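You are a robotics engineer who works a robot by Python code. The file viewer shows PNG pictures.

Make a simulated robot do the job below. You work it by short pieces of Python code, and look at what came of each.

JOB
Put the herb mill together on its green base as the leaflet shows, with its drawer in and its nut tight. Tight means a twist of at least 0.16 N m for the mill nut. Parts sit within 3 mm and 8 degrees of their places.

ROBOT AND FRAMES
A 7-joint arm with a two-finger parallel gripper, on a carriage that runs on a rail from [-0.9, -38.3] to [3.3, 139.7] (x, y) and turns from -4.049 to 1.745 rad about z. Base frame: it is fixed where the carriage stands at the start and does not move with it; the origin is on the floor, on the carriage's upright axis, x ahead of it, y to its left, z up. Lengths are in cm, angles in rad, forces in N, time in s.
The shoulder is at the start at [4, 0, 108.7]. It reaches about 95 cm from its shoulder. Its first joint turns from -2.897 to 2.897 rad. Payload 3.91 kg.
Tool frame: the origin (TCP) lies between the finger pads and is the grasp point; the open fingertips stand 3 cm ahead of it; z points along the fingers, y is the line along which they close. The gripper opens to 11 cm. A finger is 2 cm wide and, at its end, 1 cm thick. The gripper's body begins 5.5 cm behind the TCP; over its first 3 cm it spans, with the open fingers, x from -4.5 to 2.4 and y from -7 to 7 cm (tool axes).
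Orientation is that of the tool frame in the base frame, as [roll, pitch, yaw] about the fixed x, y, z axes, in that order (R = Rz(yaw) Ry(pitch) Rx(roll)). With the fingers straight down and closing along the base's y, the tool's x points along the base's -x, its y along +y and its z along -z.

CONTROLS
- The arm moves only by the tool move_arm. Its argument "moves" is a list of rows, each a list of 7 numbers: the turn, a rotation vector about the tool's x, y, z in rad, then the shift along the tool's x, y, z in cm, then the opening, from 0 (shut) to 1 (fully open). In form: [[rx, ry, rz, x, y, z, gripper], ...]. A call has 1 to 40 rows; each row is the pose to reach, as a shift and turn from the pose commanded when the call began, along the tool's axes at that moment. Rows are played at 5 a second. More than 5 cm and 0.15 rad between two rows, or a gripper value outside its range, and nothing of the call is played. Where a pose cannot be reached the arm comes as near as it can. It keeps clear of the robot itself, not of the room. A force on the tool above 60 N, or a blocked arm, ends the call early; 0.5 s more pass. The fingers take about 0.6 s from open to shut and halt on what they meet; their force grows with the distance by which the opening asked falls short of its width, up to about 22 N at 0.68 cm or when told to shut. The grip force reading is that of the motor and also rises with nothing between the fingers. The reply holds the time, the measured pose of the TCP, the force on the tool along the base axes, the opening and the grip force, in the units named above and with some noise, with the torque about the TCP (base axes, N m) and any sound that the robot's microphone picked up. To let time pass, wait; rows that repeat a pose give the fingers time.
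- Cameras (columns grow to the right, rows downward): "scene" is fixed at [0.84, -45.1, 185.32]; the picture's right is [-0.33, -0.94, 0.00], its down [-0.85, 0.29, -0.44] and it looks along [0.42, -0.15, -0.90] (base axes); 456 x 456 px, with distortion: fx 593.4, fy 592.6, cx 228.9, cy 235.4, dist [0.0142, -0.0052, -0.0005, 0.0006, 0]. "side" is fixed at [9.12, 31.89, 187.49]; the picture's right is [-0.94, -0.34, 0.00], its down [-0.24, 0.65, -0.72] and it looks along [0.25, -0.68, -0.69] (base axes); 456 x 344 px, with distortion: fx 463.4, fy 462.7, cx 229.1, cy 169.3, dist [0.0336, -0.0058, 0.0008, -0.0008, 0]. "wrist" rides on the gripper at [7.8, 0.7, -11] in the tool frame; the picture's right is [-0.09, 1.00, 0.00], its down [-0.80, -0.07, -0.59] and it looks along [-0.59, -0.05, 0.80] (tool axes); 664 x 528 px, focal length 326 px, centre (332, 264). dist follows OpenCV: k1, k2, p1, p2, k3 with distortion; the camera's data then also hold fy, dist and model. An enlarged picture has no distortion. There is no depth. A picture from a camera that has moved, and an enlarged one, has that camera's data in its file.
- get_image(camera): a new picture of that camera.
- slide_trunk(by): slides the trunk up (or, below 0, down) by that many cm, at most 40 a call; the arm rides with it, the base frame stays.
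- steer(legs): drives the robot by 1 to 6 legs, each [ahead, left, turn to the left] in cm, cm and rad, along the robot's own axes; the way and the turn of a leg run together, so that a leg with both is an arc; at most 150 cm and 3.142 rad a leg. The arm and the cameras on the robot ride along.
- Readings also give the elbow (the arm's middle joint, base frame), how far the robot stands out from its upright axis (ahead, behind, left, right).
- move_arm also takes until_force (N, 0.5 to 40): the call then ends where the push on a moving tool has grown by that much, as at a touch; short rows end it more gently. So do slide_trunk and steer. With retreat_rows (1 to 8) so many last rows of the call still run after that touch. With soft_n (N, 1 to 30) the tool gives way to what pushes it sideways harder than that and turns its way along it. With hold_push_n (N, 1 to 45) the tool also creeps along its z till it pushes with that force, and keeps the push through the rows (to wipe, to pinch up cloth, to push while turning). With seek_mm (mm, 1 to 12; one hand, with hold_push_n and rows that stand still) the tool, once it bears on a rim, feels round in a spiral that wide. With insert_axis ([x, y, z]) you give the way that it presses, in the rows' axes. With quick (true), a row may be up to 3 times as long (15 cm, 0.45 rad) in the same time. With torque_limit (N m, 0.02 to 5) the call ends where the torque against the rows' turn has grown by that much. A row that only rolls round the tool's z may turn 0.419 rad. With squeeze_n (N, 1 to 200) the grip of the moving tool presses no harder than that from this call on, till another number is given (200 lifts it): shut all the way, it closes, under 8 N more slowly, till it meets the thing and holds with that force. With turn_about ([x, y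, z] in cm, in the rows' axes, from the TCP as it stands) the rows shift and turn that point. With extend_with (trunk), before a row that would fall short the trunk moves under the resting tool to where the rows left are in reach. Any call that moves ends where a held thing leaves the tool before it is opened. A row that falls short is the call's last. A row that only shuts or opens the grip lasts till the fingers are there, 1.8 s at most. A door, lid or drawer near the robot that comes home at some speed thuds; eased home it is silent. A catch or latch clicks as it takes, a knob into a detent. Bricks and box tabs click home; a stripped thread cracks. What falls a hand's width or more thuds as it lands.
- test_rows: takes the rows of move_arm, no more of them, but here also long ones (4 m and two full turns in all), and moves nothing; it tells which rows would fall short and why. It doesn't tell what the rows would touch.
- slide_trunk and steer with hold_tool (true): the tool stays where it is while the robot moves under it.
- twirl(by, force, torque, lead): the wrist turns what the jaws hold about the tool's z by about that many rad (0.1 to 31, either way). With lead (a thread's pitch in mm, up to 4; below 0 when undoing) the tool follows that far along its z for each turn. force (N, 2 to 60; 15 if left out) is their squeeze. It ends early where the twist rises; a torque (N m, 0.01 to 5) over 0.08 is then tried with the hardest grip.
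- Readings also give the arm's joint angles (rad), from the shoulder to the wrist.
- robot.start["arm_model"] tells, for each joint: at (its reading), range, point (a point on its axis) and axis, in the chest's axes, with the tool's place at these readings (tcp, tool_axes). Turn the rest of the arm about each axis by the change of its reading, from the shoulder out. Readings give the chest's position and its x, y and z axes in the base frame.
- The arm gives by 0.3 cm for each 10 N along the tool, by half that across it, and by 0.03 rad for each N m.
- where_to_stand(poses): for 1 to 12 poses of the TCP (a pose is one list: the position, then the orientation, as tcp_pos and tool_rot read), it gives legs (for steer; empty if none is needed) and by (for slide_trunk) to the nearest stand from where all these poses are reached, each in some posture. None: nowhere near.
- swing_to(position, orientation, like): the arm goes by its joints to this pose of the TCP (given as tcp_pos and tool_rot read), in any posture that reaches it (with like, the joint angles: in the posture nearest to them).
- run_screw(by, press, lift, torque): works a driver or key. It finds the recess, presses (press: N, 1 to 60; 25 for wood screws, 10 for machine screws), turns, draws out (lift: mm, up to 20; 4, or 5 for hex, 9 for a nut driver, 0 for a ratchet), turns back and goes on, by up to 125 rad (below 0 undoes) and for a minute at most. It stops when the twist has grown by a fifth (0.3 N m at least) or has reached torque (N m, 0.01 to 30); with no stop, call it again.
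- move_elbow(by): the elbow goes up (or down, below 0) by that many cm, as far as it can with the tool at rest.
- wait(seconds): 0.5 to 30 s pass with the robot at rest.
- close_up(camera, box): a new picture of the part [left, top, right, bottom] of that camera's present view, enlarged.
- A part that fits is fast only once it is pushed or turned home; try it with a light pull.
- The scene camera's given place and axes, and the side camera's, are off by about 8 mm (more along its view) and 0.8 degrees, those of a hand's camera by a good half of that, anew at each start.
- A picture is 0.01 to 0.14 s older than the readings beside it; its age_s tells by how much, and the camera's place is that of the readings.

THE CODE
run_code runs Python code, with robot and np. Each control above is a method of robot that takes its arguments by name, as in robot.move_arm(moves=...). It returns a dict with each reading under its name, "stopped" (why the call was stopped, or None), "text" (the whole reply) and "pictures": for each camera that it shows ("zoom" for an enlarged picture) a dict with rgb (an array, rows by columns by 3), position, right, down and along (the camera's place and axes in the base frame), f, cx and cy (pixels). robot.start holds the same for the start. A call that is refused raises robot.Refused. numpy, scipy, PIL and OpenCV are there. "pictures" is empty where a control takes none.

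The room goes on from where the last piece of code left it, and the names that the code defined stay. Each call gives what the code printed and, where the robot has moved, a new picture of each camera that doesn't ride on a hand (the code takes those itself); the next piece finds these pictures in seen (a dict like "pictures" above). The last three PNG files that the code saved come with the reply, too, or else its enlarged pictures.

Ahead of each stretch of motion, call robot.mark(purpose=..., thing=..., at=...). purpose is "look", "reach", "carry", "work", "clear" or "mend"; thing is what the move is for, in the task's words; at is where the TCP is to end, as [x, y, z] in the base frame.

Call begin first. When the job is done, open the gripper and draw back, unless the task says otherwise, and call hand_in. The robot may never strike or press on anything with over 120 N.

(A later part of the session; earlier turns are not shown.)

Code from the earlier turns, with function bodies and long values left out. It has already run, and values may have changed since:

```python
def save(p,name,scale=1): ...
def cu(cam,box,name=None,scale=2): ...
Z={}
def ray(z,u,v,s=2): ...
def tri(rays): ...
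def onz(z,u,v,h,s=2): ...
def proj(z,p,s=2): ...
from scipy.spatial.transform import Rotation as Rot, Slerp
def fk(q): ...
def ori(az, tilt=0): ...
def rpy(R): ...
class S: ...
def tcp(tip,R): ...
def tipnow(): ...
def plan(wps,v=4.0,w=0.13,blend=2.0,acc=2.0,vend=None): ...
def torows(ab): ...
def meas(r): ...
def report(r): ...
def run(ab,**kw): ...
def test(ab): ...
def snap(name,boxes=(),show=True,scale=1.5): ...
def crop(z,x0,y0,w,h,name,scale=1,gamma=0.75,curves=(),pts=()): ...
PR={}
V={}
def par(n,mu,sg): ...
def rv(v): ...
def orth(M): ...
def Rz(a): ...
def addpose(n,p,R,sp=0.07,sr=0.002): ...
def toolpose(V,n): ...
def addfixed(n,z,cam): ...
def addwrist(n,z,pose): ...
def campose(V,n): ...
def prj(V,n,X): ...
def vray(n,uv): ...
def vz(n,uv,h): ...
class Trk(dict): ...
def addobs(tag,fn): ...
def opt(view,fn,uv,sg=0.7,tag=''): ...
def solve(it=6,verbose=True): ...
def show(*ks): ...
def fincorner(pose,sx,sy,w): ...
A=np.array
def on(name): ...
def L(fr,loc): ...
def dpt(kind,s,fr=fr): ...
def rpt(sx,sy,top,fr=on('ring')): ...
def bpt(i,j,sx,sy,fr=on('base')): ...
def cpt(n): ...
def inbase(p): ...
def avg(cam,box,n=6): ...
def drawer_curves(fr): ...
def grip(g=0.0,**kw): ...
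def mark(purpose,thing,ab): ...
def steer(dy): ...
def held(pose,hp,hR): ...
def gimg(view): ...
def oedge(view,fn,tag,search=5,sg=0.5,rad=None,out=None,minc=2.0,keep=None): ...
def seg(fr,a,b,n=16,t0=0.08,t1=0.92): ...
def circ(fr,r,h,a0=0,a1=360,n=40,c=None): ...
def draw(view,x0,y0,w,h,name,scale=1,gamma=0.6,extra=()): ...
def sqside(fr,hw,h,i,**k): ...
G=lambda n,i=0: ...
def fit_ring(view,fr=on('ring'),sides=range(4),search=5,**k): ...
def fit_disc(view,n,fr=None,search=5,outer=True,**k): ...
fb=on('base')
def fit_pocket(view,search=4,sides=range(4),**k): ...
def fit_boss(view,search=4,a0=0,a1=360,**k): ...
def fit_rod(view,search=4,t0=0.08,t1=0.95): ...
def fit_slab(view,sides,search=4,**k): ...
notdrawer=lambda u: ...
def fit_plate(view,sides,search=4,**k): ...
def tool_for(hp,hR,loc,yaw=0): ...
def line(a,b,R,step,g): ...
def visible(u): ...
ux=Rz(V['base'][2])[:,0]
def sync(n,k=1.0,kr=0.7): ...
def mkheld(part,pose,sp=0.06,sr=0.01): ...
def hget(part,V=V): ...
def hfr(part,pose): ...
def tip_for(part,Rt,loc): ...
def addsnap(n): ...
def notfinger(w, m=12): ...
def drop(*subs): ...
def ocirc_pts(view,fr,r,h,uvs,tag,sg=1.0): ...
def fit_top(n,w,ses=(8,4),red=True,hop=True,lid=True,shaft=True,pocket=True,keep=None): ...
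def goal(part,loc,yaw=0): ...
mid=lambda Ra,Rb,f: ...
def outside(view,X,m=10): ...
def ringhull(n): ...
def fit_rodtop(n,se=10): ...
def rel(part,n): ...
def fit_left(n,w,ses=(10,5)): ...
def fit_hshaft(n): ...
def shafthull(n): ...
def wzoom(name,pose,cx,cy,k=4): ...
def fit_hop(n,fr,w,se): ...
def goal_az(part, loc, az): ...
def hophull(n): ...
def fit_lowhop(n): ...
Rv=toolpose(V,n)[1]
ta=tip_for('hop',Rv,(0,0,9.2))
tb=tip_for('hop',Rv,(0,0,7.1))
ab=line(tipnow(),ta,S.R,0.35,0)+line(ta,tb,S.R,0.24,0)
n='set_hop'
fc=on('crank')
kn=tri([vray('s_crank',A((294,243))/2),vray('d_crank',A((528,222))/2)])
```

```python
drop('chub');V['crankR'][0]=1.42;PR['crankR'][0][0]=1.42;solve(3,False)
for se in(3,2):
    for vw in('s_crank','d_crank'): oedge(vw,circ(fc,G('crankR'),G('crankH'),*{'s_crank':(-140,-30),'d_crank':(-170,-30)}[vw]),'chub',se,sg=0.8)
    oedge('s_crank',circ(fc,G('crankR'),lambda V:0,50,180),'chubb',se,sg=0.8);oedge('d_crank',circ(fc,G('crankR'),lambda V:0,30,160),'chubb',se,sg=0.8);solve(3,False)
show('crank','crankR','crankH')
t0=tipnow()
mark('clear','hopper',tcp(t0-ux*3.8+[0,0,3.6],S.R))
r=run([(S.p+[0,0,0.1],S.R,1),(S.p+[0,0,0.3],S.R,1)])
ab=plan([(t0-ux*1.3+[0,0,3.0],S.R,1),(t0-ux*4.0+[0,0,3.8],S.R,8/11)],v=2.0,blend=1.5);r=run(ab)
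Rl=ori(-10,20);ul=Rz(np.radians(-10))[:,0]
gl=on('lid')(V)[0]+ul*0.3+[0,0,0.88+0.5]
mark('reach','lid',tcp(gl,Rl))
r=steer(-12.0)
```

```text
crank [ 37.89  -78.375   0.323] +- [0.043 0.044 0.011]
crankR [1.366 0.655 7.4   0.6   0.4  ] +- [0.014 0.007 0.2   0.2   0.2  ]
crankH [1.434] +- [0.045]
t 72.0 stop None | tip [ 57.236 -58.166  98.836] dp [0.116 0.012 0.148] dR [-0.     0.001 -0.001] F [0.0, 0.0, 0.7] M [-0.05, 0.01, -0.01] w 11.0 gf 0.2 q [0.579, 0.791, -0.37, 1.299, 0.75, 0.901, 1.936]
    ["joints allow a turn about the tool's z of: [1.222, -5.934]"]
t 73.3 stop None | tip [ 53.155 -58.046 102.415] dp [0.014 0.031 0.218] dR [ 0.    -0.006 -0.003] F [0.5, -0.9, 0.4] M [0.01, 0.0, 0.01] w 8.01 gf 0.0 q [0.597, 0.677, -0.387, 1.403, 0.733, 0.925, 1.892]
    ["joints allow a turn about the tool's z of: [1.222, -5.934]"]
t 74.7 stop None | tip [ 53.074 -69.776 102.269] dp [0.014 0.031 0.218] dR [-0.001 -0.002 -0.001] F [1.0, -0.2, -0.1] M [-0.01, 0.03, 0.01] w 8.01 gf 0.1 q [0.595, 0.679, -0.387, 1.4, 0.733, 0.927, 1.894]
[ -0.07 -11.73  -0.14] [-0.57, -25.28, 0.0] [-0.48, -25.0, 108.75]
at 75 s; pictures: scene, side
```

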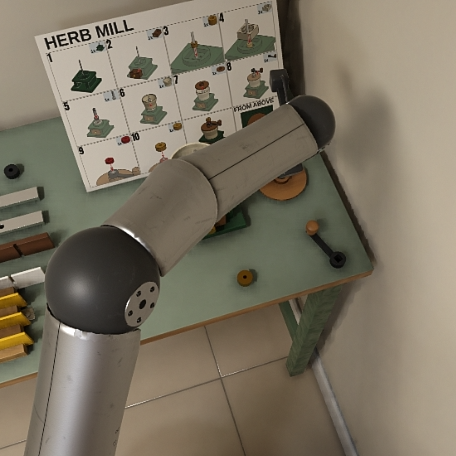

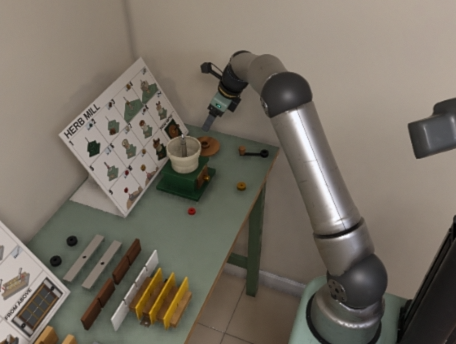

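```python
s=snap('way_lid',show=False);addsnap('way_lid')
ab=plan([([56.2,-74.6,98.5],mid(S.R,Rl,0.6),5.5/11),(gl+[0,0,1.8],Rl,4.7/11)],v=2.8,blend=2.2)
test(ab);r=run(ab)
s=snap('pre_lid');addsnap('pre_lid');n='pre_lid';fl=on('lid')
def fit_lid(n,fr,w,se):
    kf=notfinger(w,8)
    oedge(n,circ(fr,G('lidR',2),G('lidH2'),-140,140,n=60),'lidrim',se,keep=kf);oedge(n,circ(fr,G('lidR'),G('lidH')),'lido',min(se,4),keep=kf,sg=1.5);oedge(n,circ(fr,G('lidR',1),G('lidH'),-60,60),'lidi',min(se,6),keep=kf)
def fit_right(n,w,ses=(16,5)):
    for se in ses:
        fit_lid(n,fl,w,se);fit_plate(n,[(3,1),(2,0)],se,keep=notfinger(w));fit_slab(n,[3],se,keep=lambda u:u[:,0]>250);solve(4)
fit_right(n,4.7);show('pose_'+n,'lid','lidH','lidH2')
draw(n,300,300,1600,900,'a.png',0.62)
```

```text
8 every row is in reach
t 76.8 stop None | tip [ 57.917 -74.904  89.253] dp [-0.078  0.115  0.281] dR [ 0.003 -0.002 -0.004] F [0.0, -0.1, -0.2] M [0.02, -0.01, 0.01] w 4.59 gf 0.0 q [0.6, 1.045, -0.415, 1.082, 0.745, 0.881, 2.112]
    ["joints allow a turn about the tool's z of: [1.047, -5.934]"]
big: []
big: []
pose_pre_lid [ 0.015 -0.066  0.014 -0.    -0.     0.001] +- [0.03  0.035 0.026 0.002 0.002 0.001]
lid [ 57.687 -74.949   0.008] +- [0.033 0.033 0.046]
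lidH [1.924] +- [0.027]
lidH2 [0.913] +- [0.029]
at 77 s; pictures: scene, side, w_pre_lid.png, a.png
```

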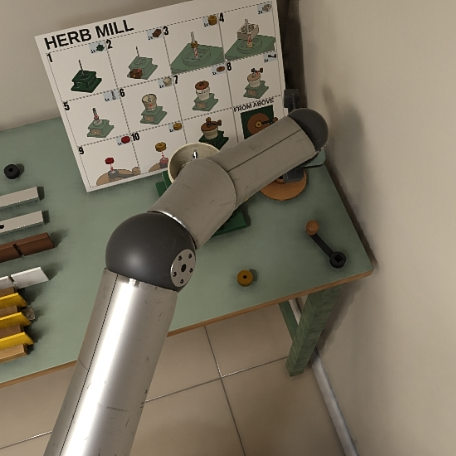

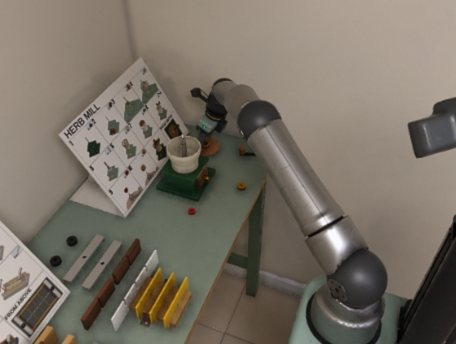

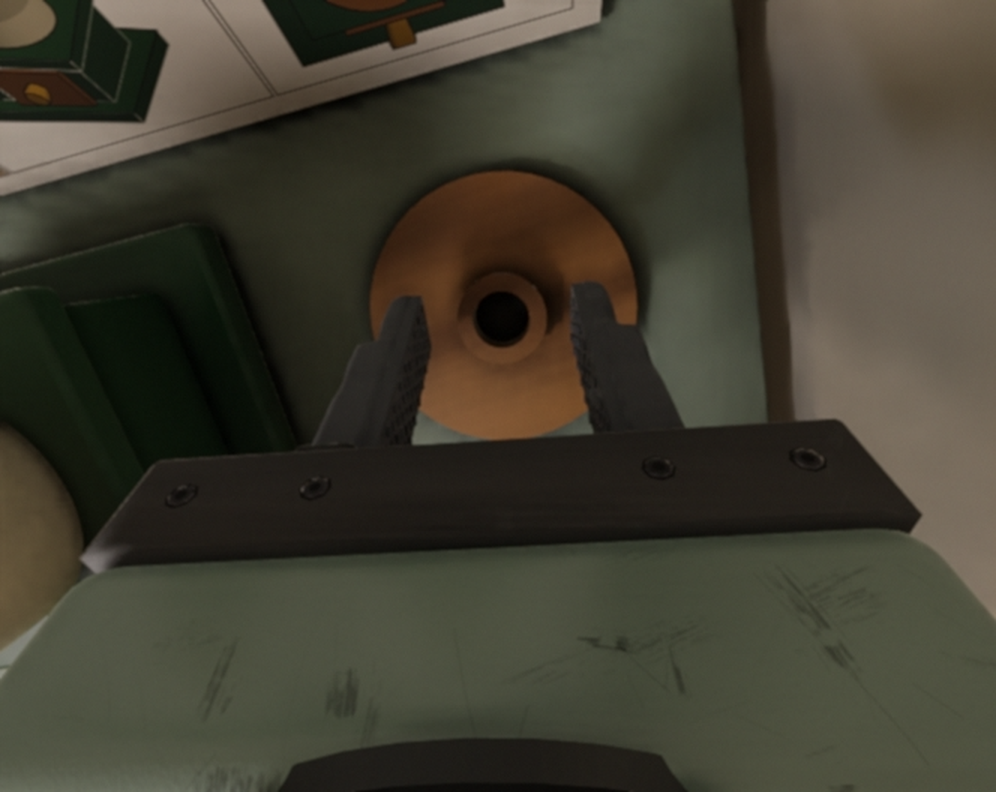

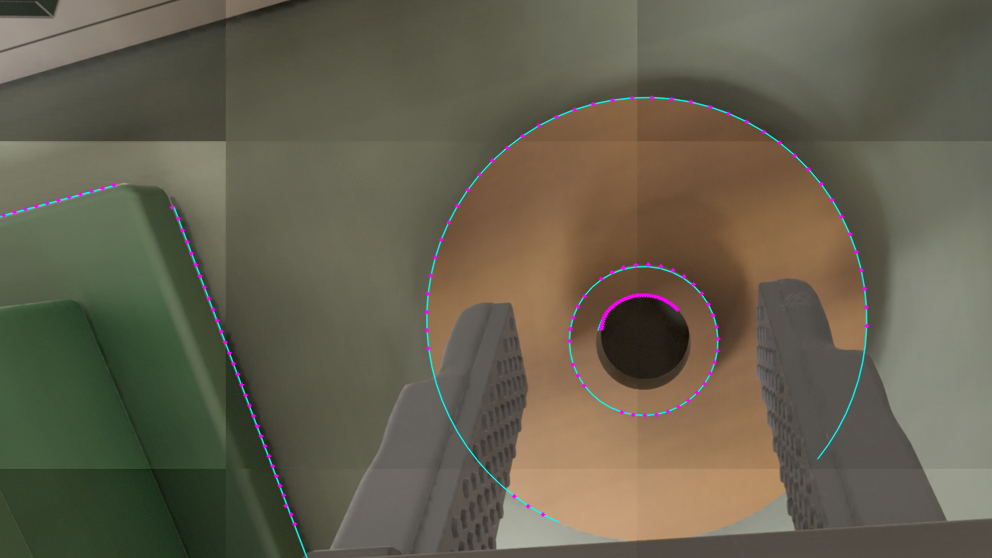

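```python
sync(n,1.0,0.5)
gl=fl(V)[0]+ul*0.3+[0,0,V['lidH2'][0]+0.46]
ab=plan([(gl,Rl,4.2/11)],v=0.8,blend=1.5);r=run(ab,until_force=5)
s=snap('at_lid',show=False);addsnap('at_lid');n='at_lid';fit_right(n,4.2)
p,R=toolpose(V,n);e=Rz(np.radians(-10)).T@(p+3*R[:,2]-fl(V)[0]);print('tip in lid frame',e,Rot.from_matrix(R@Rl.T).as_rotvec())
if abs(e[1])<0.25 and 1.25<e[2]<1.55 and not r['stopped']:
    r=grip();mkheld('lid','at_lid')
    s=snap('hold_lid',show=False);addsnap('hold_lid');n='hold_lid'
    for se in(14,4): fit_lid(n,hfr('lid',n),3.2,se);solve(3)
    show('h_lid')
draw(n,600,300,1500,900,'a.png',0.66)
```

```text
sync pre_lid [0.001 0.063 0.264] [ 0.003 -0.002 -0.002]
t 78.3 stop None | tip [ 57.896 -75.147  87.183] dp [-0.092 -0.147  0.016] dR [ 0.002 -0.002 -0.005] F [-0.8, -1.8, 2.1] M [-0.08, 0.0, 0.0] w 4.3 gf 0.4 q [0.607, 1.072, -0.403, 1.084, 0.757, 0.852, 2.094]
    ["joints allow a turn about the tool's z of: [1.047, -5.934]"]
big: [('d_g1:fin', [-0.6, -2.5])]
big: [('d_g1:fin', [-0.6, -2.5])]
tip in lid frame [ 0.248 -0.074  1.472] [ 0.002 -0.002 -0.002]
t 79.3 stop None | tip [ 57.899 -75.135  87.195] dp [-0.092 -0.117  0.026] dR [-0.004 -0.003 -0.006] F [1.4, -0.9, 3.1] M [0.13, -0.04, 0.0] w 3.02 gf 21.8 q [0.604, 1.07, -0.405, 1.089, 0.757, 0.845, 2.096]
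    ['mean force: [0.47, -0.42, 2.61]', "joints allow a turn about the tool's z of: [1.047, -5.934]"]
big: [('d_g1:fin', [-0.6, -2.6])]
big: [('d_g1:fin', [-0.6, -2.6])]
h_lid [-0.023 -0.069  0.012  0.001  0.002  0.   ] +- [0.018 0.009 0.021 0.003 0.003 0.03 ]
at 79 s; pictures: scene, side, a.png
```

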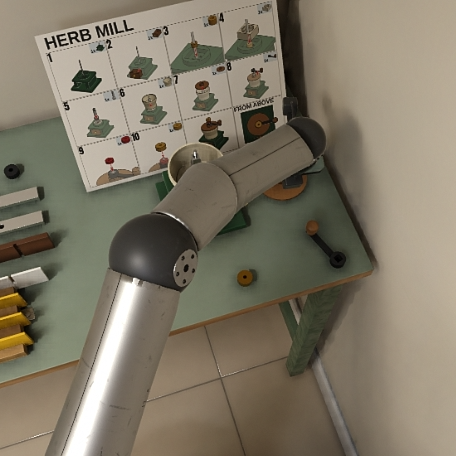

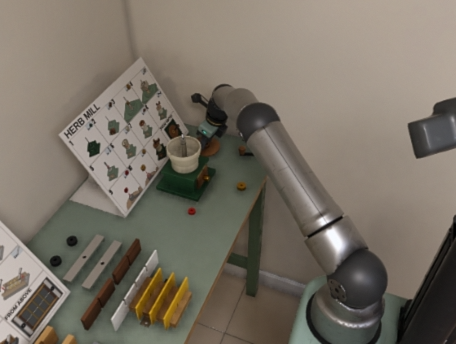

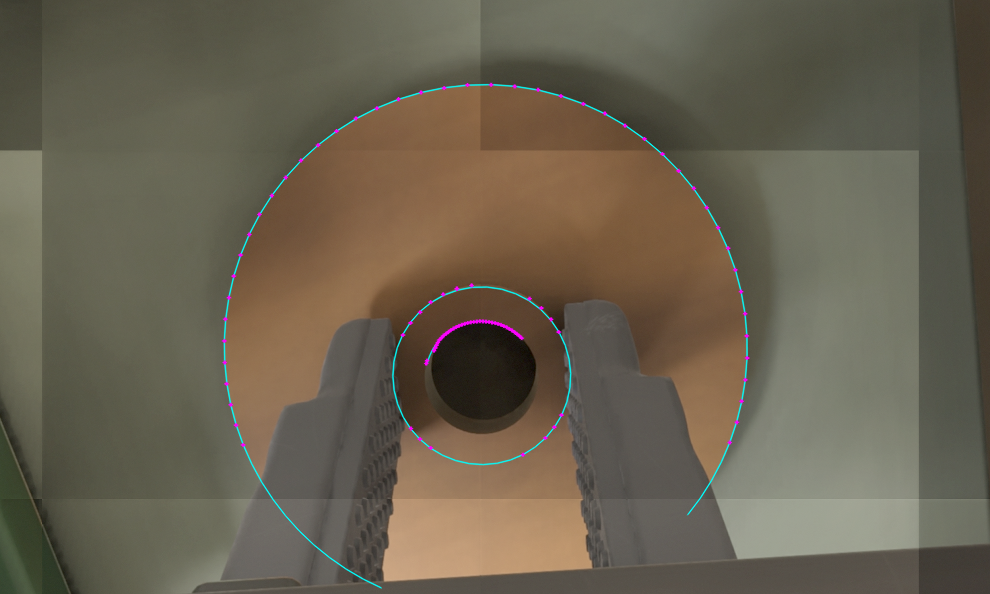

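```python
sync('at_lid',0.5,0.5)
tg,Rg=goal_az('lid',(0,0,17.55),-10);t0=tipnow();top=tg[2]+3.6
ab=plan([(t0+[0,0,9],S.R,0),([57.3,-69.5,top],Rg,0),([tg[0],tg[1],top+0.4],Rg,0),(tg,Rg,0)],v=2.9,blend=1.8)
test(ab);Q=np.array([inbase(p+R@hget('lid')[0]) for p,R,g in ab]);print(Q)
assert all((q[2]>19.8) or (np.hypot(*q[:2])>6.5 and q[2]>15) or np.hypot(*q[:2])>11.5 or np.hypot(*q[:2])<0.2 for q in Q)
mark('carry','lid',tcp(tg-[0,0,3.7],Rg));r=run(ab)
s=snap('over_lid');addsnap('over_lid');n='over_lid'
for se in(10,4): fit_lid(n,hfr('lid',n),3.2,se);fit_disc(n,'red',search=se+4,keep=notfinger(3.2));solve(3)
show('h_lid');rel('lid',n)
fr=hfr('lid',n)
draw(n,1130,700,400,360,'a.png',2.4,extra=[circ(fb,G('rodF'),G('baseD',7))(V),circ(fr,G('lidR',1),lambda V:0.45)(V)])
Z['d_ol']=avg('side',[150,118,220,171],3);addfixed('d_ol',Z['d_ol'],'side');draw('d_ol',0,0,456,347,'b.png',2,extra=[circ(fr,G('lidR',2),G('lidH2'))(V),circ(fb,G('hopR'),lambda V:14.2)(V)])
```

```text
sync at_lid [-0.065 -0.072  0.097] [ 0.002 -0.002 -0.002]
15 every row is in reach
[[  1.23  -16.791   0.731]
 [  1.23  -16.791   3.076]
 [  1.23  -16.791   5.918]
 [  1.196 -16.553   8.765]
 [  1.074 -15.684  11.416]
 [  0.909 -14.512  14.001]
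 [  0.74  -13.317  16.638]
 [  0.575 -12.132  19.202]
 [  0.426 -10.305  20.898]
 [  0.307  -7.655  21.278]
 [  0.193  -4.817  21.379]
 [  0.079  -1.966  21.435]
 [  0.011  -0.274  20.348]
 [  0.      0.     18.296]
 [  0.      0.     17.55 ]]
t 82.8 stop None | tip [ 57.006 -58.203 104.756] dp [-0.117  0.015 -0.036] dR [ 0.002 -0.001 -0.002] F [0.6, -0.6, 0.3] M [0.02, 0.03, 0.0] w 3.02 gf 21.3 q [0.237, 0.562, -0.529, 1.541, 0.588, 0.857, 2.327]
    ["joints allow a turn about the tool's z of: [0.873, -6.283]"]
big: [('d_g1:fin', [-0.6, -2.5])]
big: [('d_g1:fin', [-0.6, -2.5])]
h_lid [-0.02  -0.069  0.008 -0.     0.001 -0.   ] +- [0.017 0.008 0.021 0.002 0.003 0.03 ]
lid [-0.118  0.045 17.502] [-0.001 -0.002  0.031]
at 83 s; pictures: scene, side, w_over_lid.png, a.png, b.png
```

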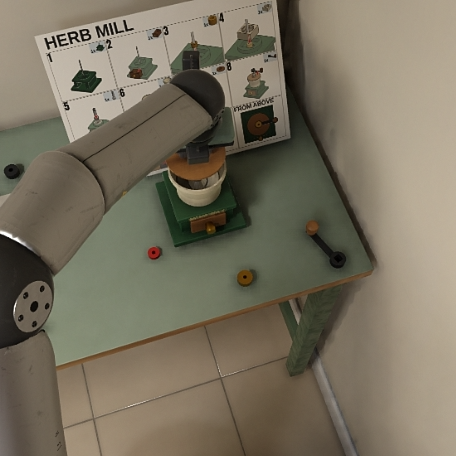

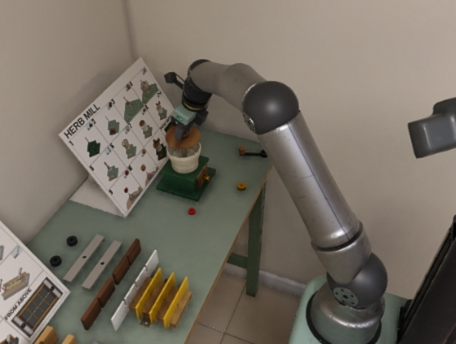

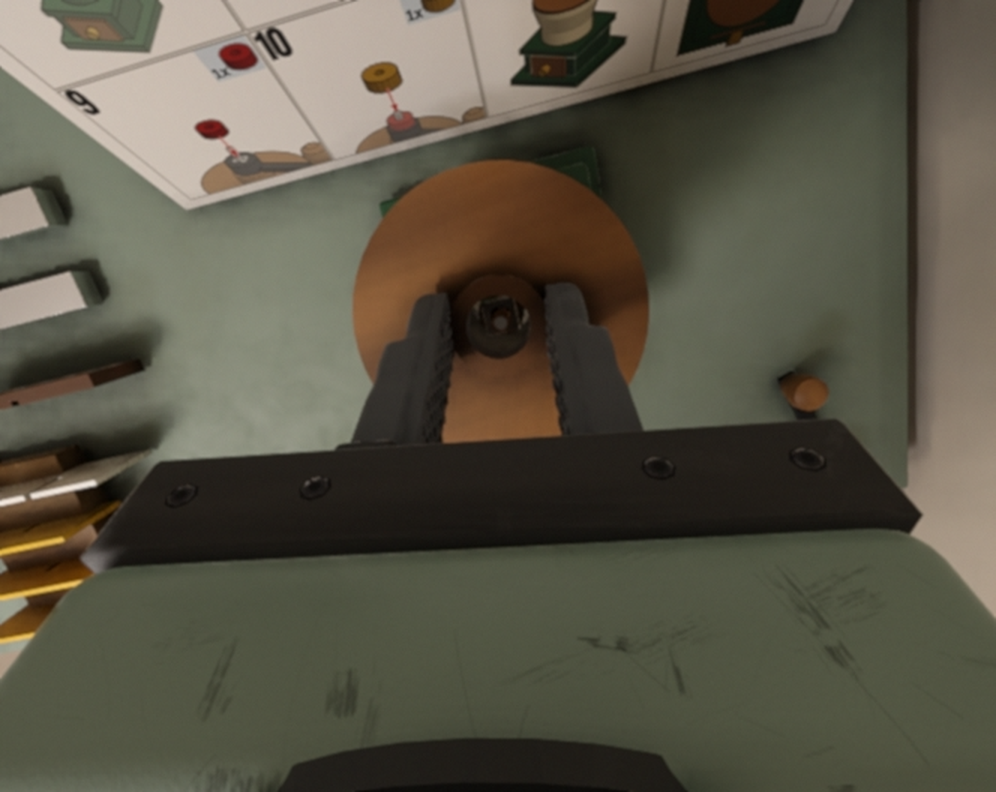

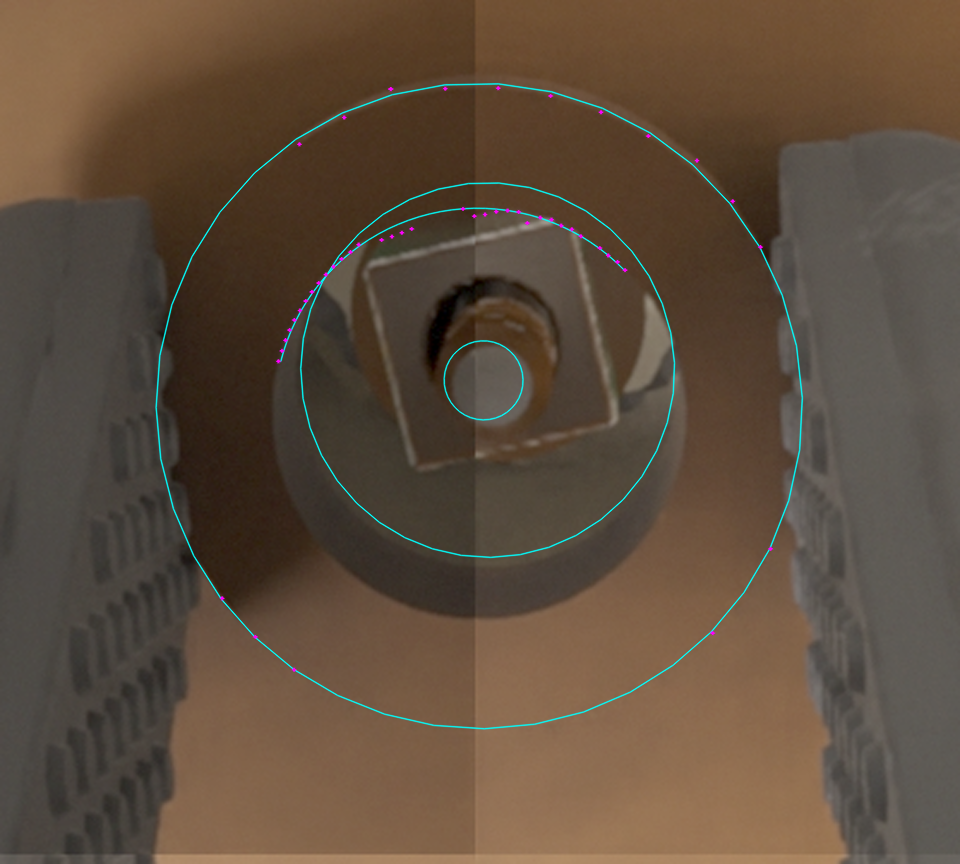

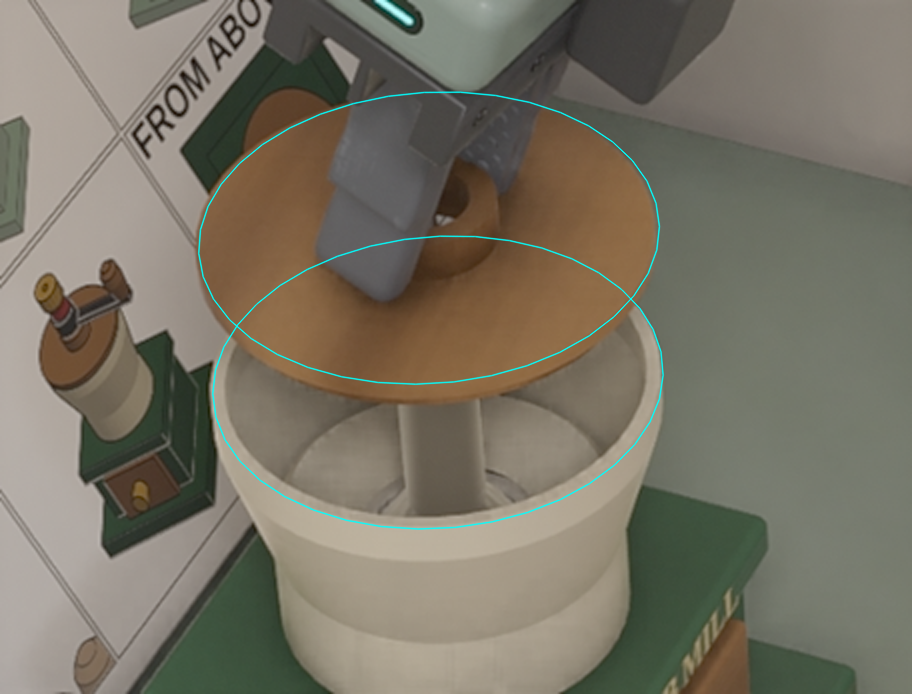

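```python
RT=L(fb,lambda V:(0,0,V['baseD'][7]))
drop('over_lid:lidi');oedge(n,circ(fr,G('lidR',1),G('lidH'),70,270),'lidi',5)
opt(n,RT,A((491,386))/2.4+(1130,700),0.7,'rodtop')
oedge('d_ol',circ(fr,G('lidR',2),G('lidH2'),-20,20),'l1',3);oedge('d_ol',circ(fr,G('lidR',2),G('lidH2'),-165,-120),'l2',3)
solve(3)
kl=outside(n,circ(fr,G('lidR',2),G('lidH2'))(V));fit_plate(n,[(3,1),(2,1),(0,1)],5,keep=lambda u:kl(u)&(u[:,1]<700));solve(3);rel('lid',n)
par('hop2',[0,0,14.2],0.3)
for a0,a1,rr in[(10,30,0),(190,225,0),(30,190,1)]: oedge('d_ol',circ(fb,G('hopR',rr),G('hop2',2),a0,a1,c=lambda V:(V['hop2'][0],V['hop2'][1],0)),'h2%d'%a0,2.5)
solve(3);show('hop2')
sync(n,1.0,0.0);Rv=toolpose(V,n)[1]
ta=tip_for('lid',Rv,(0.02,-0.01,17.0));tb=tip_for('lid',Rv,(0.02,-0.01,13.5))
ab=line(tipnow(),ta,S.R,0.3,0)+line(ta,tb,S.R,0.3,0)
r=run(ab,until_force=4)
s=snap('set_lid',show=False);addsnap('set_lid');n='set_lid';rel('lid',n);fr=hfr('lid',n)
draw(n,1130,700,400,360,'a.png',2.4,extra=[circ(fb,G('rodF'),G('baseD',7))(V),circ(fr,G('lidR',1),G('lidH'))(V)])
Z['d_sl']=avg('side',[150,118,220,171],3);addfixed('d_sl',Z['d_sl'],'side');draw('d_sl',0,0,456,347,'b.png',2)
```

```text
big: [('d_g1:fin', [-0.7, -2.6]), ('over_lid:lidi', 0.94)]
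big: [('d_g1:fin', [-0.8, -2.6]), ('over_lid:lidi', 0.89)]
lid [-0.067  0.071 17.527] [-0.001 -0.008  0.029]
big: [('d_g1:fin', [-0.7, -2.6]), ('over_lid:lidi', 0.9)]
hop2 [ 0.028  0.034 14.289] +- [0.071 0.124 0.128]
sync over_lid [-0.077  0.072 -0.021] [-0.001 -0.002 -0.002]
t 86.4 stop stopped in row 14: the force on the tool changed by as much as was asked; the commanded pose now lies on the row's line, as far along as the tool got | tip [ 57.226 -58.373 101.016] dp [0. 0. 0.] dR [ 0.002 -0.001 -0.002] F [-0.2, 0.6, 1.5] M [0.0, 0.0, 0.0] w 2.9 gf 19.9 q [0.26, 0.607, -0.497, 1.574, 0.634, 0.784, 2.278]
    ["joints allow a turn about the tool's z of: [0.873, -6.283]", "stopped in row 14: the force on the tool changed by as much as was asked; the commanded pose now lies on the row's line, as far along as the tool got"]
lid [ 0.146 -0.129 13.77 ] [ 0.    -0.007  0.03 ]
at 86 s; pictures: scene, side, a.png, b.png
```

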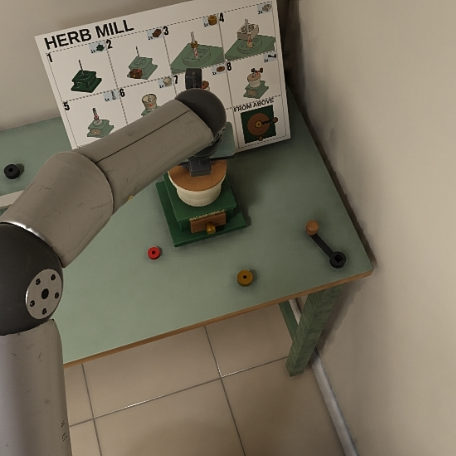

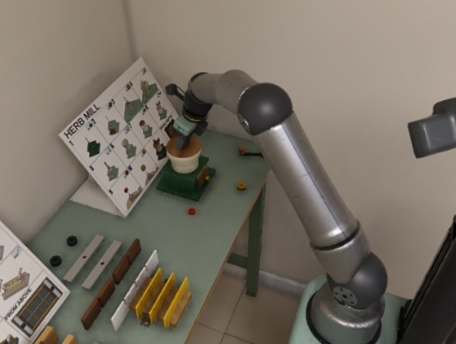

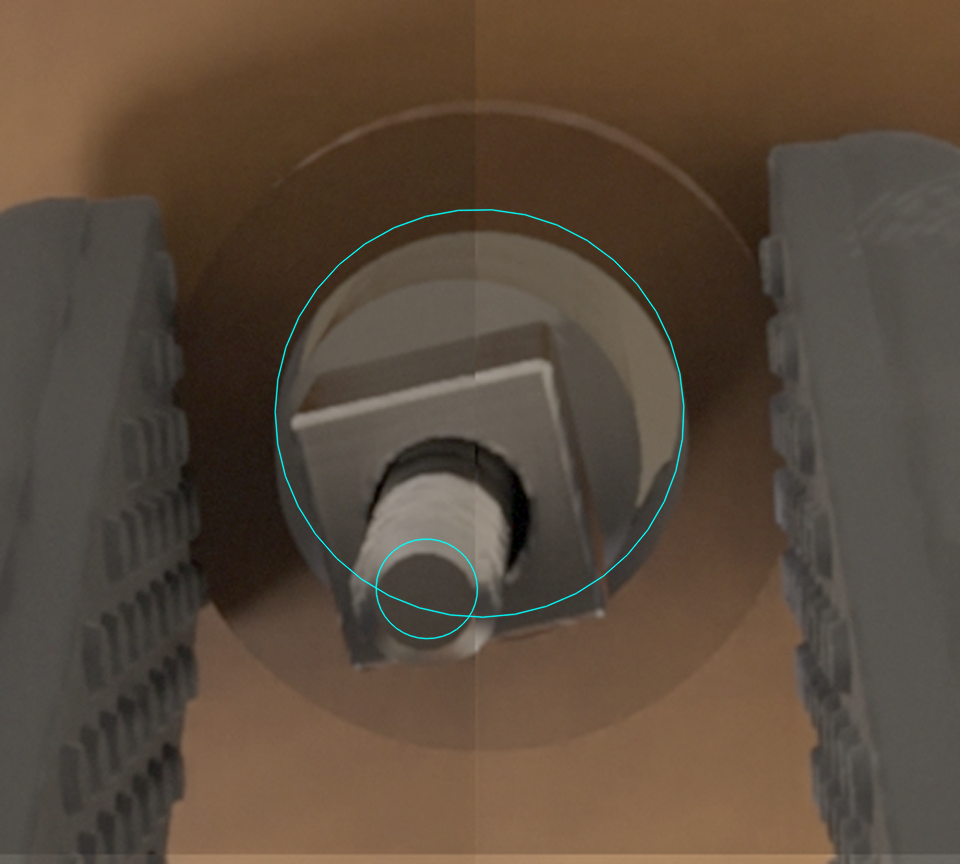

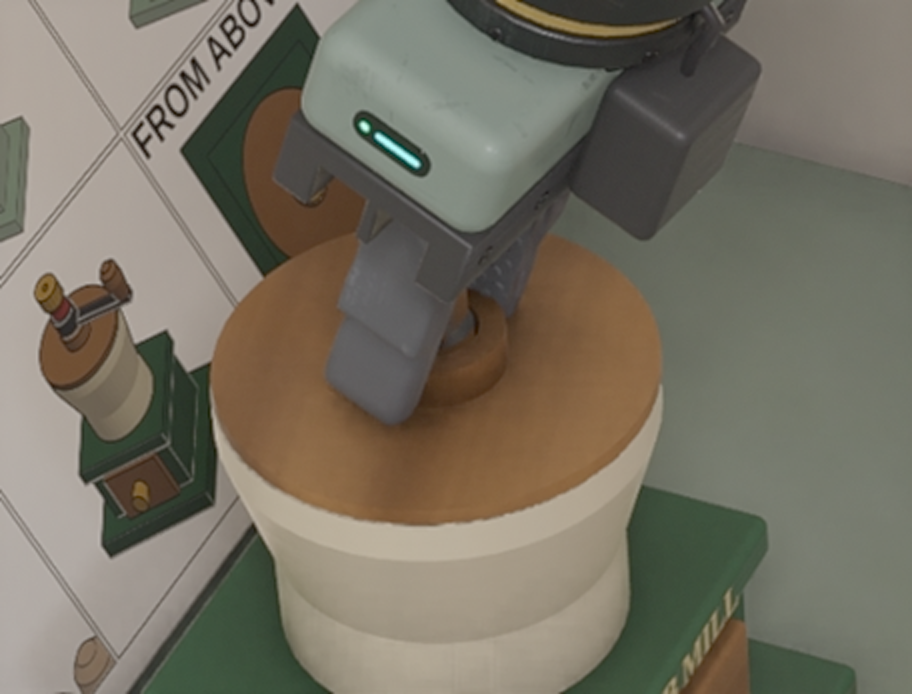

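```python
def cloud(w):
    pts=[(x,sg*(w/2+y),z) for x in(-1,1) for sg in(1,-1) for y,z in((0,3.2),(1,3.2),(1.5,0),(1.9,-5.5))]
    pts+=[(x,y,z) for x in(-2.5,2.5) for y in(-7.1,0,7.1) for z in(-5.5,-11.5)]+[(-6,y,z) for y in(-2,2) for z in(-7.5,-11.5)]
    pts+=[(7.8+x,0.7+y,-12+z) for x in(-1.5,2.6) for y in(-1.8,1.8) for z in(-2.5,2)]
    pts+=[(6*np.cos(a),6*np.sin(a),z) for a in np.linspace(0,6.28,13) for z in(-16,-26)]
    return A(pts,float)
def clear(ab):
    o=fb(V)[0]
    for p,R,g in ab:
        X=p+cloud(g*11)@R.T;wall=(X[:,1]+86.3+0.0237*(X[:,0]-40)).min()
        rr=np.hypot(*(X-o)[:,:2].T);h=X[:,2]-o[2]
        mill=np.minimum(np.hypot(np.maximum(rr-5.1,0),np.maximum(h-14.7,0)),np.hypot(np.maximum(rr-0.9,0),np.maximum(h-19.1,0))).min()
        print(np.round(p+3*R[:,2],1),'az %.0f w %.1f wall %.1f mill %.1f'%(np.degrees(np.arctan2(R[1,0],R[0,0])),g*11,wall,mill))
azc=19.2+25;Rc=ori(azc,18);uc=Rz(np.radians(azc))[:,0]
gc=fc(V)[0]+uc*0.2+[0,0,0.64]
t0=tipnow()
wps=[(t0-ul*0.5+[0,0,2.0],S.R,4.2/11),([52.5,-58.5,105.5],ori(15,16),4.2/11),([47.5,-61.5,105.5],ori(65,8),4.2/11),([43.5,-66,103.5],ori(115,4),4.2/11),([40.3,-71,99.5],ori(165,8),4.2/11),([38.2,-76.8,93],ori(212,17),4.2/11),(gc+[0,0,2.3],Rc,4.2/11)]
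ab=plan(wps,v=2.5,w=0.142,blend=2);clear(ab);test(ab)
Rp=ori(azc-110.7,18)
print(robot.where_to_stand(poses=[list(tcp([56.9,-58.2,106.5],Rp))+rpy(Rp),list(tcp([56.9,-58.2,102],Rp))+rpy(Rp),list(tcp(gc,Rc))+rpy(Rc)])['text'])
print(robot.test_rows(moves=torows([(tcp([56.9,-58.2,107],ori(50,10)),ori(50,10),0),(tcp([56.9,-60,107.5],Rp),Rp,0),(tcp([56.9,-58.2,102],Rp),Rp,0)]))['text'])
```

```text
[ 57.1 -58.4 101.6] az -10 w 1.2 wall 21.4 mill 0.0
[ 56.4 -58.3 102.9] az -7 w 3.3 wall 21.3 mill 0.6
[ 55.1 -58.4 103.9] az -1 w 4.2 wall 21.1 mill 1.1
[ 53.8 -58.4 104.7] az 7 w 4.2 wall 20.2 mill 2.0
[ 52.6 -58.6 105.3] az 15 w 4.2 wall 19.4 mill 2.7
[ 51.7 -59.  105.5] az 24 w 4.2 wall 18.7 mill 3.3
[ 50.8 -59.5 105.5] az 32 w 4.2 wall 17.8 mill 4.0
[ 50.  -60.  105.5] az 40 w 4.2 wall 17.1 mill 4.5
[ 49.2 -60.5 105.5] az 48 w 4.2 wall 16.4 mill 5.0
[ 48.4 -60.9 105.5] az 56 w 4.2 wall 15.8 mill 5.2
[ 47.7 -61.5 105.4] az 64 w 4.2 wall 15.3 mill 5.3
[ 47.  -62.1 105.2] az 72 w 4.2 wall 15.0 mill 5.4
[ 46.3 -62.8 104.9] az 80 w 4.2 wall 14.3 mill 5.5
[ 45.7 -63.6 104.6] az 88 w 4.2 wall 13.8 mill 5.8
[ 45.  -64.3 104.3] az 96 w 4.2 wall 13.4 mill 6.2
[ 44.4 -65.  103.9] az 104 w 4.2 wall 13.2 mill 6.8
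[ 43.7 -65.8 103.6] az 112 w 4.2 wall 12.6 mill 7.5
[ 43.2 -66.5 103.1] az 120 w 4.2 wall 12.0 mill 8.2
[ 42.6 -67.4 102.4] az 129 w 4.2 wall 11.3 mill 8.8
[ 42.1 -68.2 101.8] az 137 w 4.2 wall 10.4 mill 9.5
[ 41.6 -69.  101.1] az 145 w 4.2 wall 9.3 mill 10.3
[ 41.1 -69.8 100.5] az 153 w 4.2 wall 8.4 mill 10.4
[ 40.6 -70.6  99.8] az 161 w 4.2 wall 7.6 mill 10.5
[ 40.1 -71.5  98.9] az 169 w 4.2 wall 7.1 mill 10.7
[ 39.8 -72.5  97.8] az 177 w 4.2 wall 6.7 mill 10.9
[ 39.4 -73.5  96.7] az -175 w 4.2 wall 5.8 mill 11.5
[ 39.  -74.5  95.6] az -167 w 4.2 wall 4.9 mill 11.6
[ 38.7 -75.5  94.5] az -159 w 4.2 wall 4.3 mill 11.7
[ 38.4 -76.4  93.5] az -153 w 4.2 wall 3.7 mill 12.0
[ 38.2 -76.8  92.9] az -154 w 4.2 wall 3.2 mill 12.1
[ 38.2 -76.9  92.7] az -161 w 4.2 wall 2.7 mill 12.5
[ 38.2 -77.   92.5] az -170 w 4.2 wall 2.3 mill 13.1
[ 38.2 -77.1  92.2] az -178 w 4.2 wall 2.1 mill 12.8
[ 38.2 -77.1  92. ] az 174 w 4.2 wall 1.5 mill 12.8
[ 38.2 -77.2  91.8] az 166 w 4.2 wall 0.6 mill 13.0
[ 38.1 -77.3  91.6] az 158 w 4.2 wall -0.1 mill 13.3
[ 38.1 -77.3  91.4] az 150 w 4.2 wall -1.3 mill 13.9
[ 38.1 -77.4  91.2] az 142 w 4.2 wall -2.4 mill 14.7
[ 38.1 -77.5  91. ] az 134 w 4.2 wall -3.2 mill 14.8
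[ 38.1 -77.5  90.8] az 125 w 4.2 wall -4.2 mill 15.0
[ 38.1 -77.6  90.6] az 117 w 4.2 wall -4.9 mill 15.5
[ 38.1 -77.7  90.4] az 109 w 4.2 wall -5.4 mill 16.1
[ 38.1 -77.7  90.2] az 101 w 4.2 wall -5.7 mill 16.8
[ 38.1 -77.8  90. ] az 93 w 4.2 wall -6.1 mill 17.2
[ 38.1 -77.9  89.8] az 85 w 4.2 wall -6.2 mill 16.8
[ 38.1 -78.   89.5] az 77 w 4.2 wall -6.0 mill 16.5
[ 38.1 -78.   89.3] az 68 w 4.2 wall -5.8 mill 16.5
[ 38.  -78.1  89.1] az 60 w 4.2 wall -5.5 mill 16.6
[ 38.  -78.2  88.9] az 52 w 4.2 wall -4.8 mill 16.8
[ 38.  -78.2  88.8] az 46 w 4.2 wall -4.2 mill 17.0
[ 38.  -78.2  88.7] az 44 w 4.2 wall -4.0 mill 16.9
Traceback (most recent call last):
  File "code55", line 19, in <module>
    ab=plan(wps,v=2.5,w=0.142,blend=2);clear(ab);test(ab)
                                                 ~~~~^^^^
  File "code12", line 44, in test
    def test(ab): print(len(ab),robot.test_rows(moves=torows(ab))['text'])
                                ~~~~~~~~~~~~~~~^^^^^^^^^^^^^^^^^^
Refused: the rows must be a list of 1 to 40 entries
at 86 s; pictures: none, as the robot has not moved
```

```python
azc=199.2+25;Rc=ori(azc,18);uc=Rz(np.radians(azc))[:,0]
gc=fc(V)[0]+uc*0.2+[0,0,0.64]
wps[-1]=(gc+[0,0,2.3],Rc,4.2/11)
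ab=plan(wps,v=2.5,w=0.142,blend=2);clear(ab[-8:]);test(ab)
Rp=ori(azc-110.7,18)
print(robot.where_to_stand(poses=[list(tcp([56.9,-58.2,106.5],Rp))+rpy(Rp),list(tcp([56.9,-58.2,102],Rp))+rpy(Rp),list(tcp(gc,Rc))+rpy(Rc)])['text'])
print(robot.test_rows(moves=torows([(tcp([56.9,-58.2,107],ori(50,10)),ori(50,10),0),(tcp([56.9,-60,107.5],Rp),Rp,0),(tcp([56.9,-58.2,102],Rp),Rp,0)]))['text'])
```

```text
[ 39.6 -72.9  97.4] az 180 w 4.2 wall 6.4 mill 11.1
[ 39.3 -73.8  96.3] az -172 w 4.2 wall 5.5 mill 11.8
[ 38.9 -74.8  95.2] az -164 w 4.2 wall 4.7 mill 11.6
[ 38.6 -75.8  94.2] az -157 w 4.2 wall 4.1 mill 11.7
[ 38.2 -76.7  92.8] az -149 w 4.2 wall 3.6 mill 11.9
[ 38.  -77.6  90.9] az -142 w 4.2 wall 3.2 mill 12.0
[ 37.8 -78.3  89.3] az -137 w 4.2 wall 3.0 mill 12.2
[ 37.7 -78.5  88.7] az -136 w 4.2 wall 2.8 mill 12.1
33 would fall short: row 25, 26, 27, 28, 29, 30, 31, 32, 33 (row 25: joint 7 at its end (1 is at the shoulder); short by 0.4 cm and 1.693 rad; another posture of the arm reaches the last pose; with extend_with the robot looks for a place from which the rows are in reach)
legs: [[-0.35, -13.7, 0.0]]
by: 0.0
every row is in reach
at 86 s; pictures: scene, side
```

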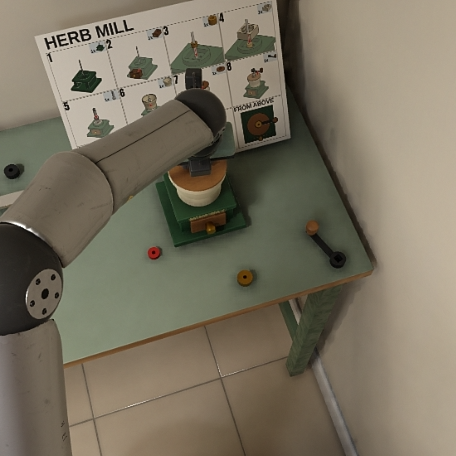

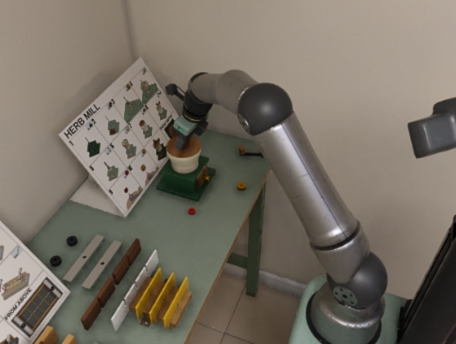

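```python
def torows(ab):
    out=[];prev=np.zeros(3)
    for p,R,g in ab:
        v=Rot.from_matrix(S.R.T@R).as_rotvec();a=np.linalg.norm(v)
        if a>1e-6:
            v2=v*(a-2*np.pi)/a
            if np.linalg.norm(v2-prev)<np.linalg.norm(v-prev): v=v2
        prev=v;out.append(list(map(float,v))+list(map(float,S.R.T@(p-S.p)))+[float(g)])
    return out
test(ab);rw=A(torows(ab));print(np.linalg.norm(np.diff(rw[:,:3],axis=0),axis=1).max())
```

```text
33 every row is in reach
0.14558963698119404
at 86 s; pictures: scene, side
```

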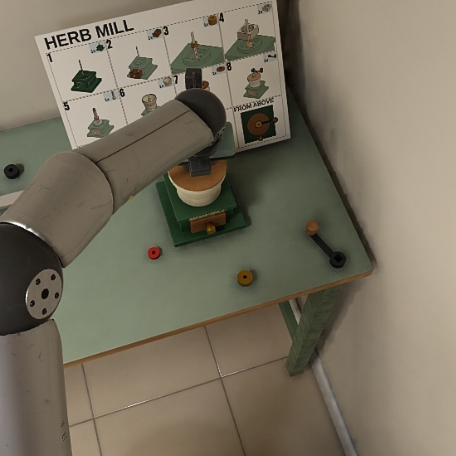

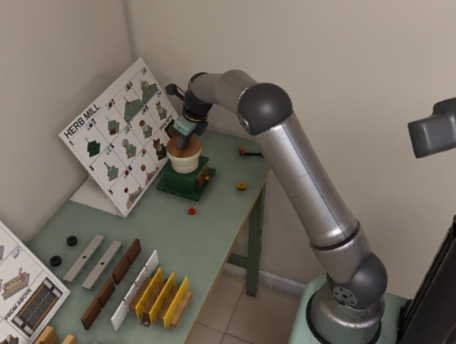

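```python
mark('clear','lid',tcp([52.5,-58.5,105.5],S.R))
r=run([(S.p+[0,0,0.05],S.R,4.2/11),(S.p+[0,0,0.25],S.R,4.2/11)])
s=snap('rel_lid',show=False);addsnap('rel_lid')
ab=plan(wps,v=2.5,w=0.14,blend=2)
mark('reach','crank',tcp(gc,Rc));r=run(ab)
s=snap('pre_crank');addsnap('pre_crank');n='pre_crank'
Z['d_lid']=avg('side',[150,118,220,171],4);addfixed('d_lid',Z['d_lid'],'side');draw('d_lid',0,0,456,347,'b.png',2)
Z['s_lid2']=avg('scene',[158,135,234,211],4);addfixed('s_lid2',Z['s_lid2'],'scene');draw('s_lid2',0,0,456,456,'c.png',2)
```

```text
t 87.4 stop None | tip [ 57.336 -58.243 101.136] dp [ 0.11  0.13 -0.13] dR [ 0.002 -0.001 -0.002] F [0.7, -0.8, -0.1] M [0.01, 0.0, 0.02] w 4.19 gf 0.0 q [0.258, 0.604, -0.499, 1.576, 0.63, 0.787, 2.281]
    ["joints allow a turn about the tool's z of: [0.873, -6.283]"]
t 94.5 stop None | tip [ 37.763 -78.356  88.785] dp [0.008 0.149 0.063] dR [-0.    -0.003 -0.002] F [-0.7, -0.2, 0.9] M [0.01, 0.02, -0.01] w 4.19 gf 0.1 q [0.906, 0.876, 0.037, 1.354, -0.429, 0.929, -1.391]
    ["joints allow a turn about the tool's z of: [5.236, -1.92]"]
at 94 s; pictures: scene, side, w_pre_crank.png, b.png, c.png
```

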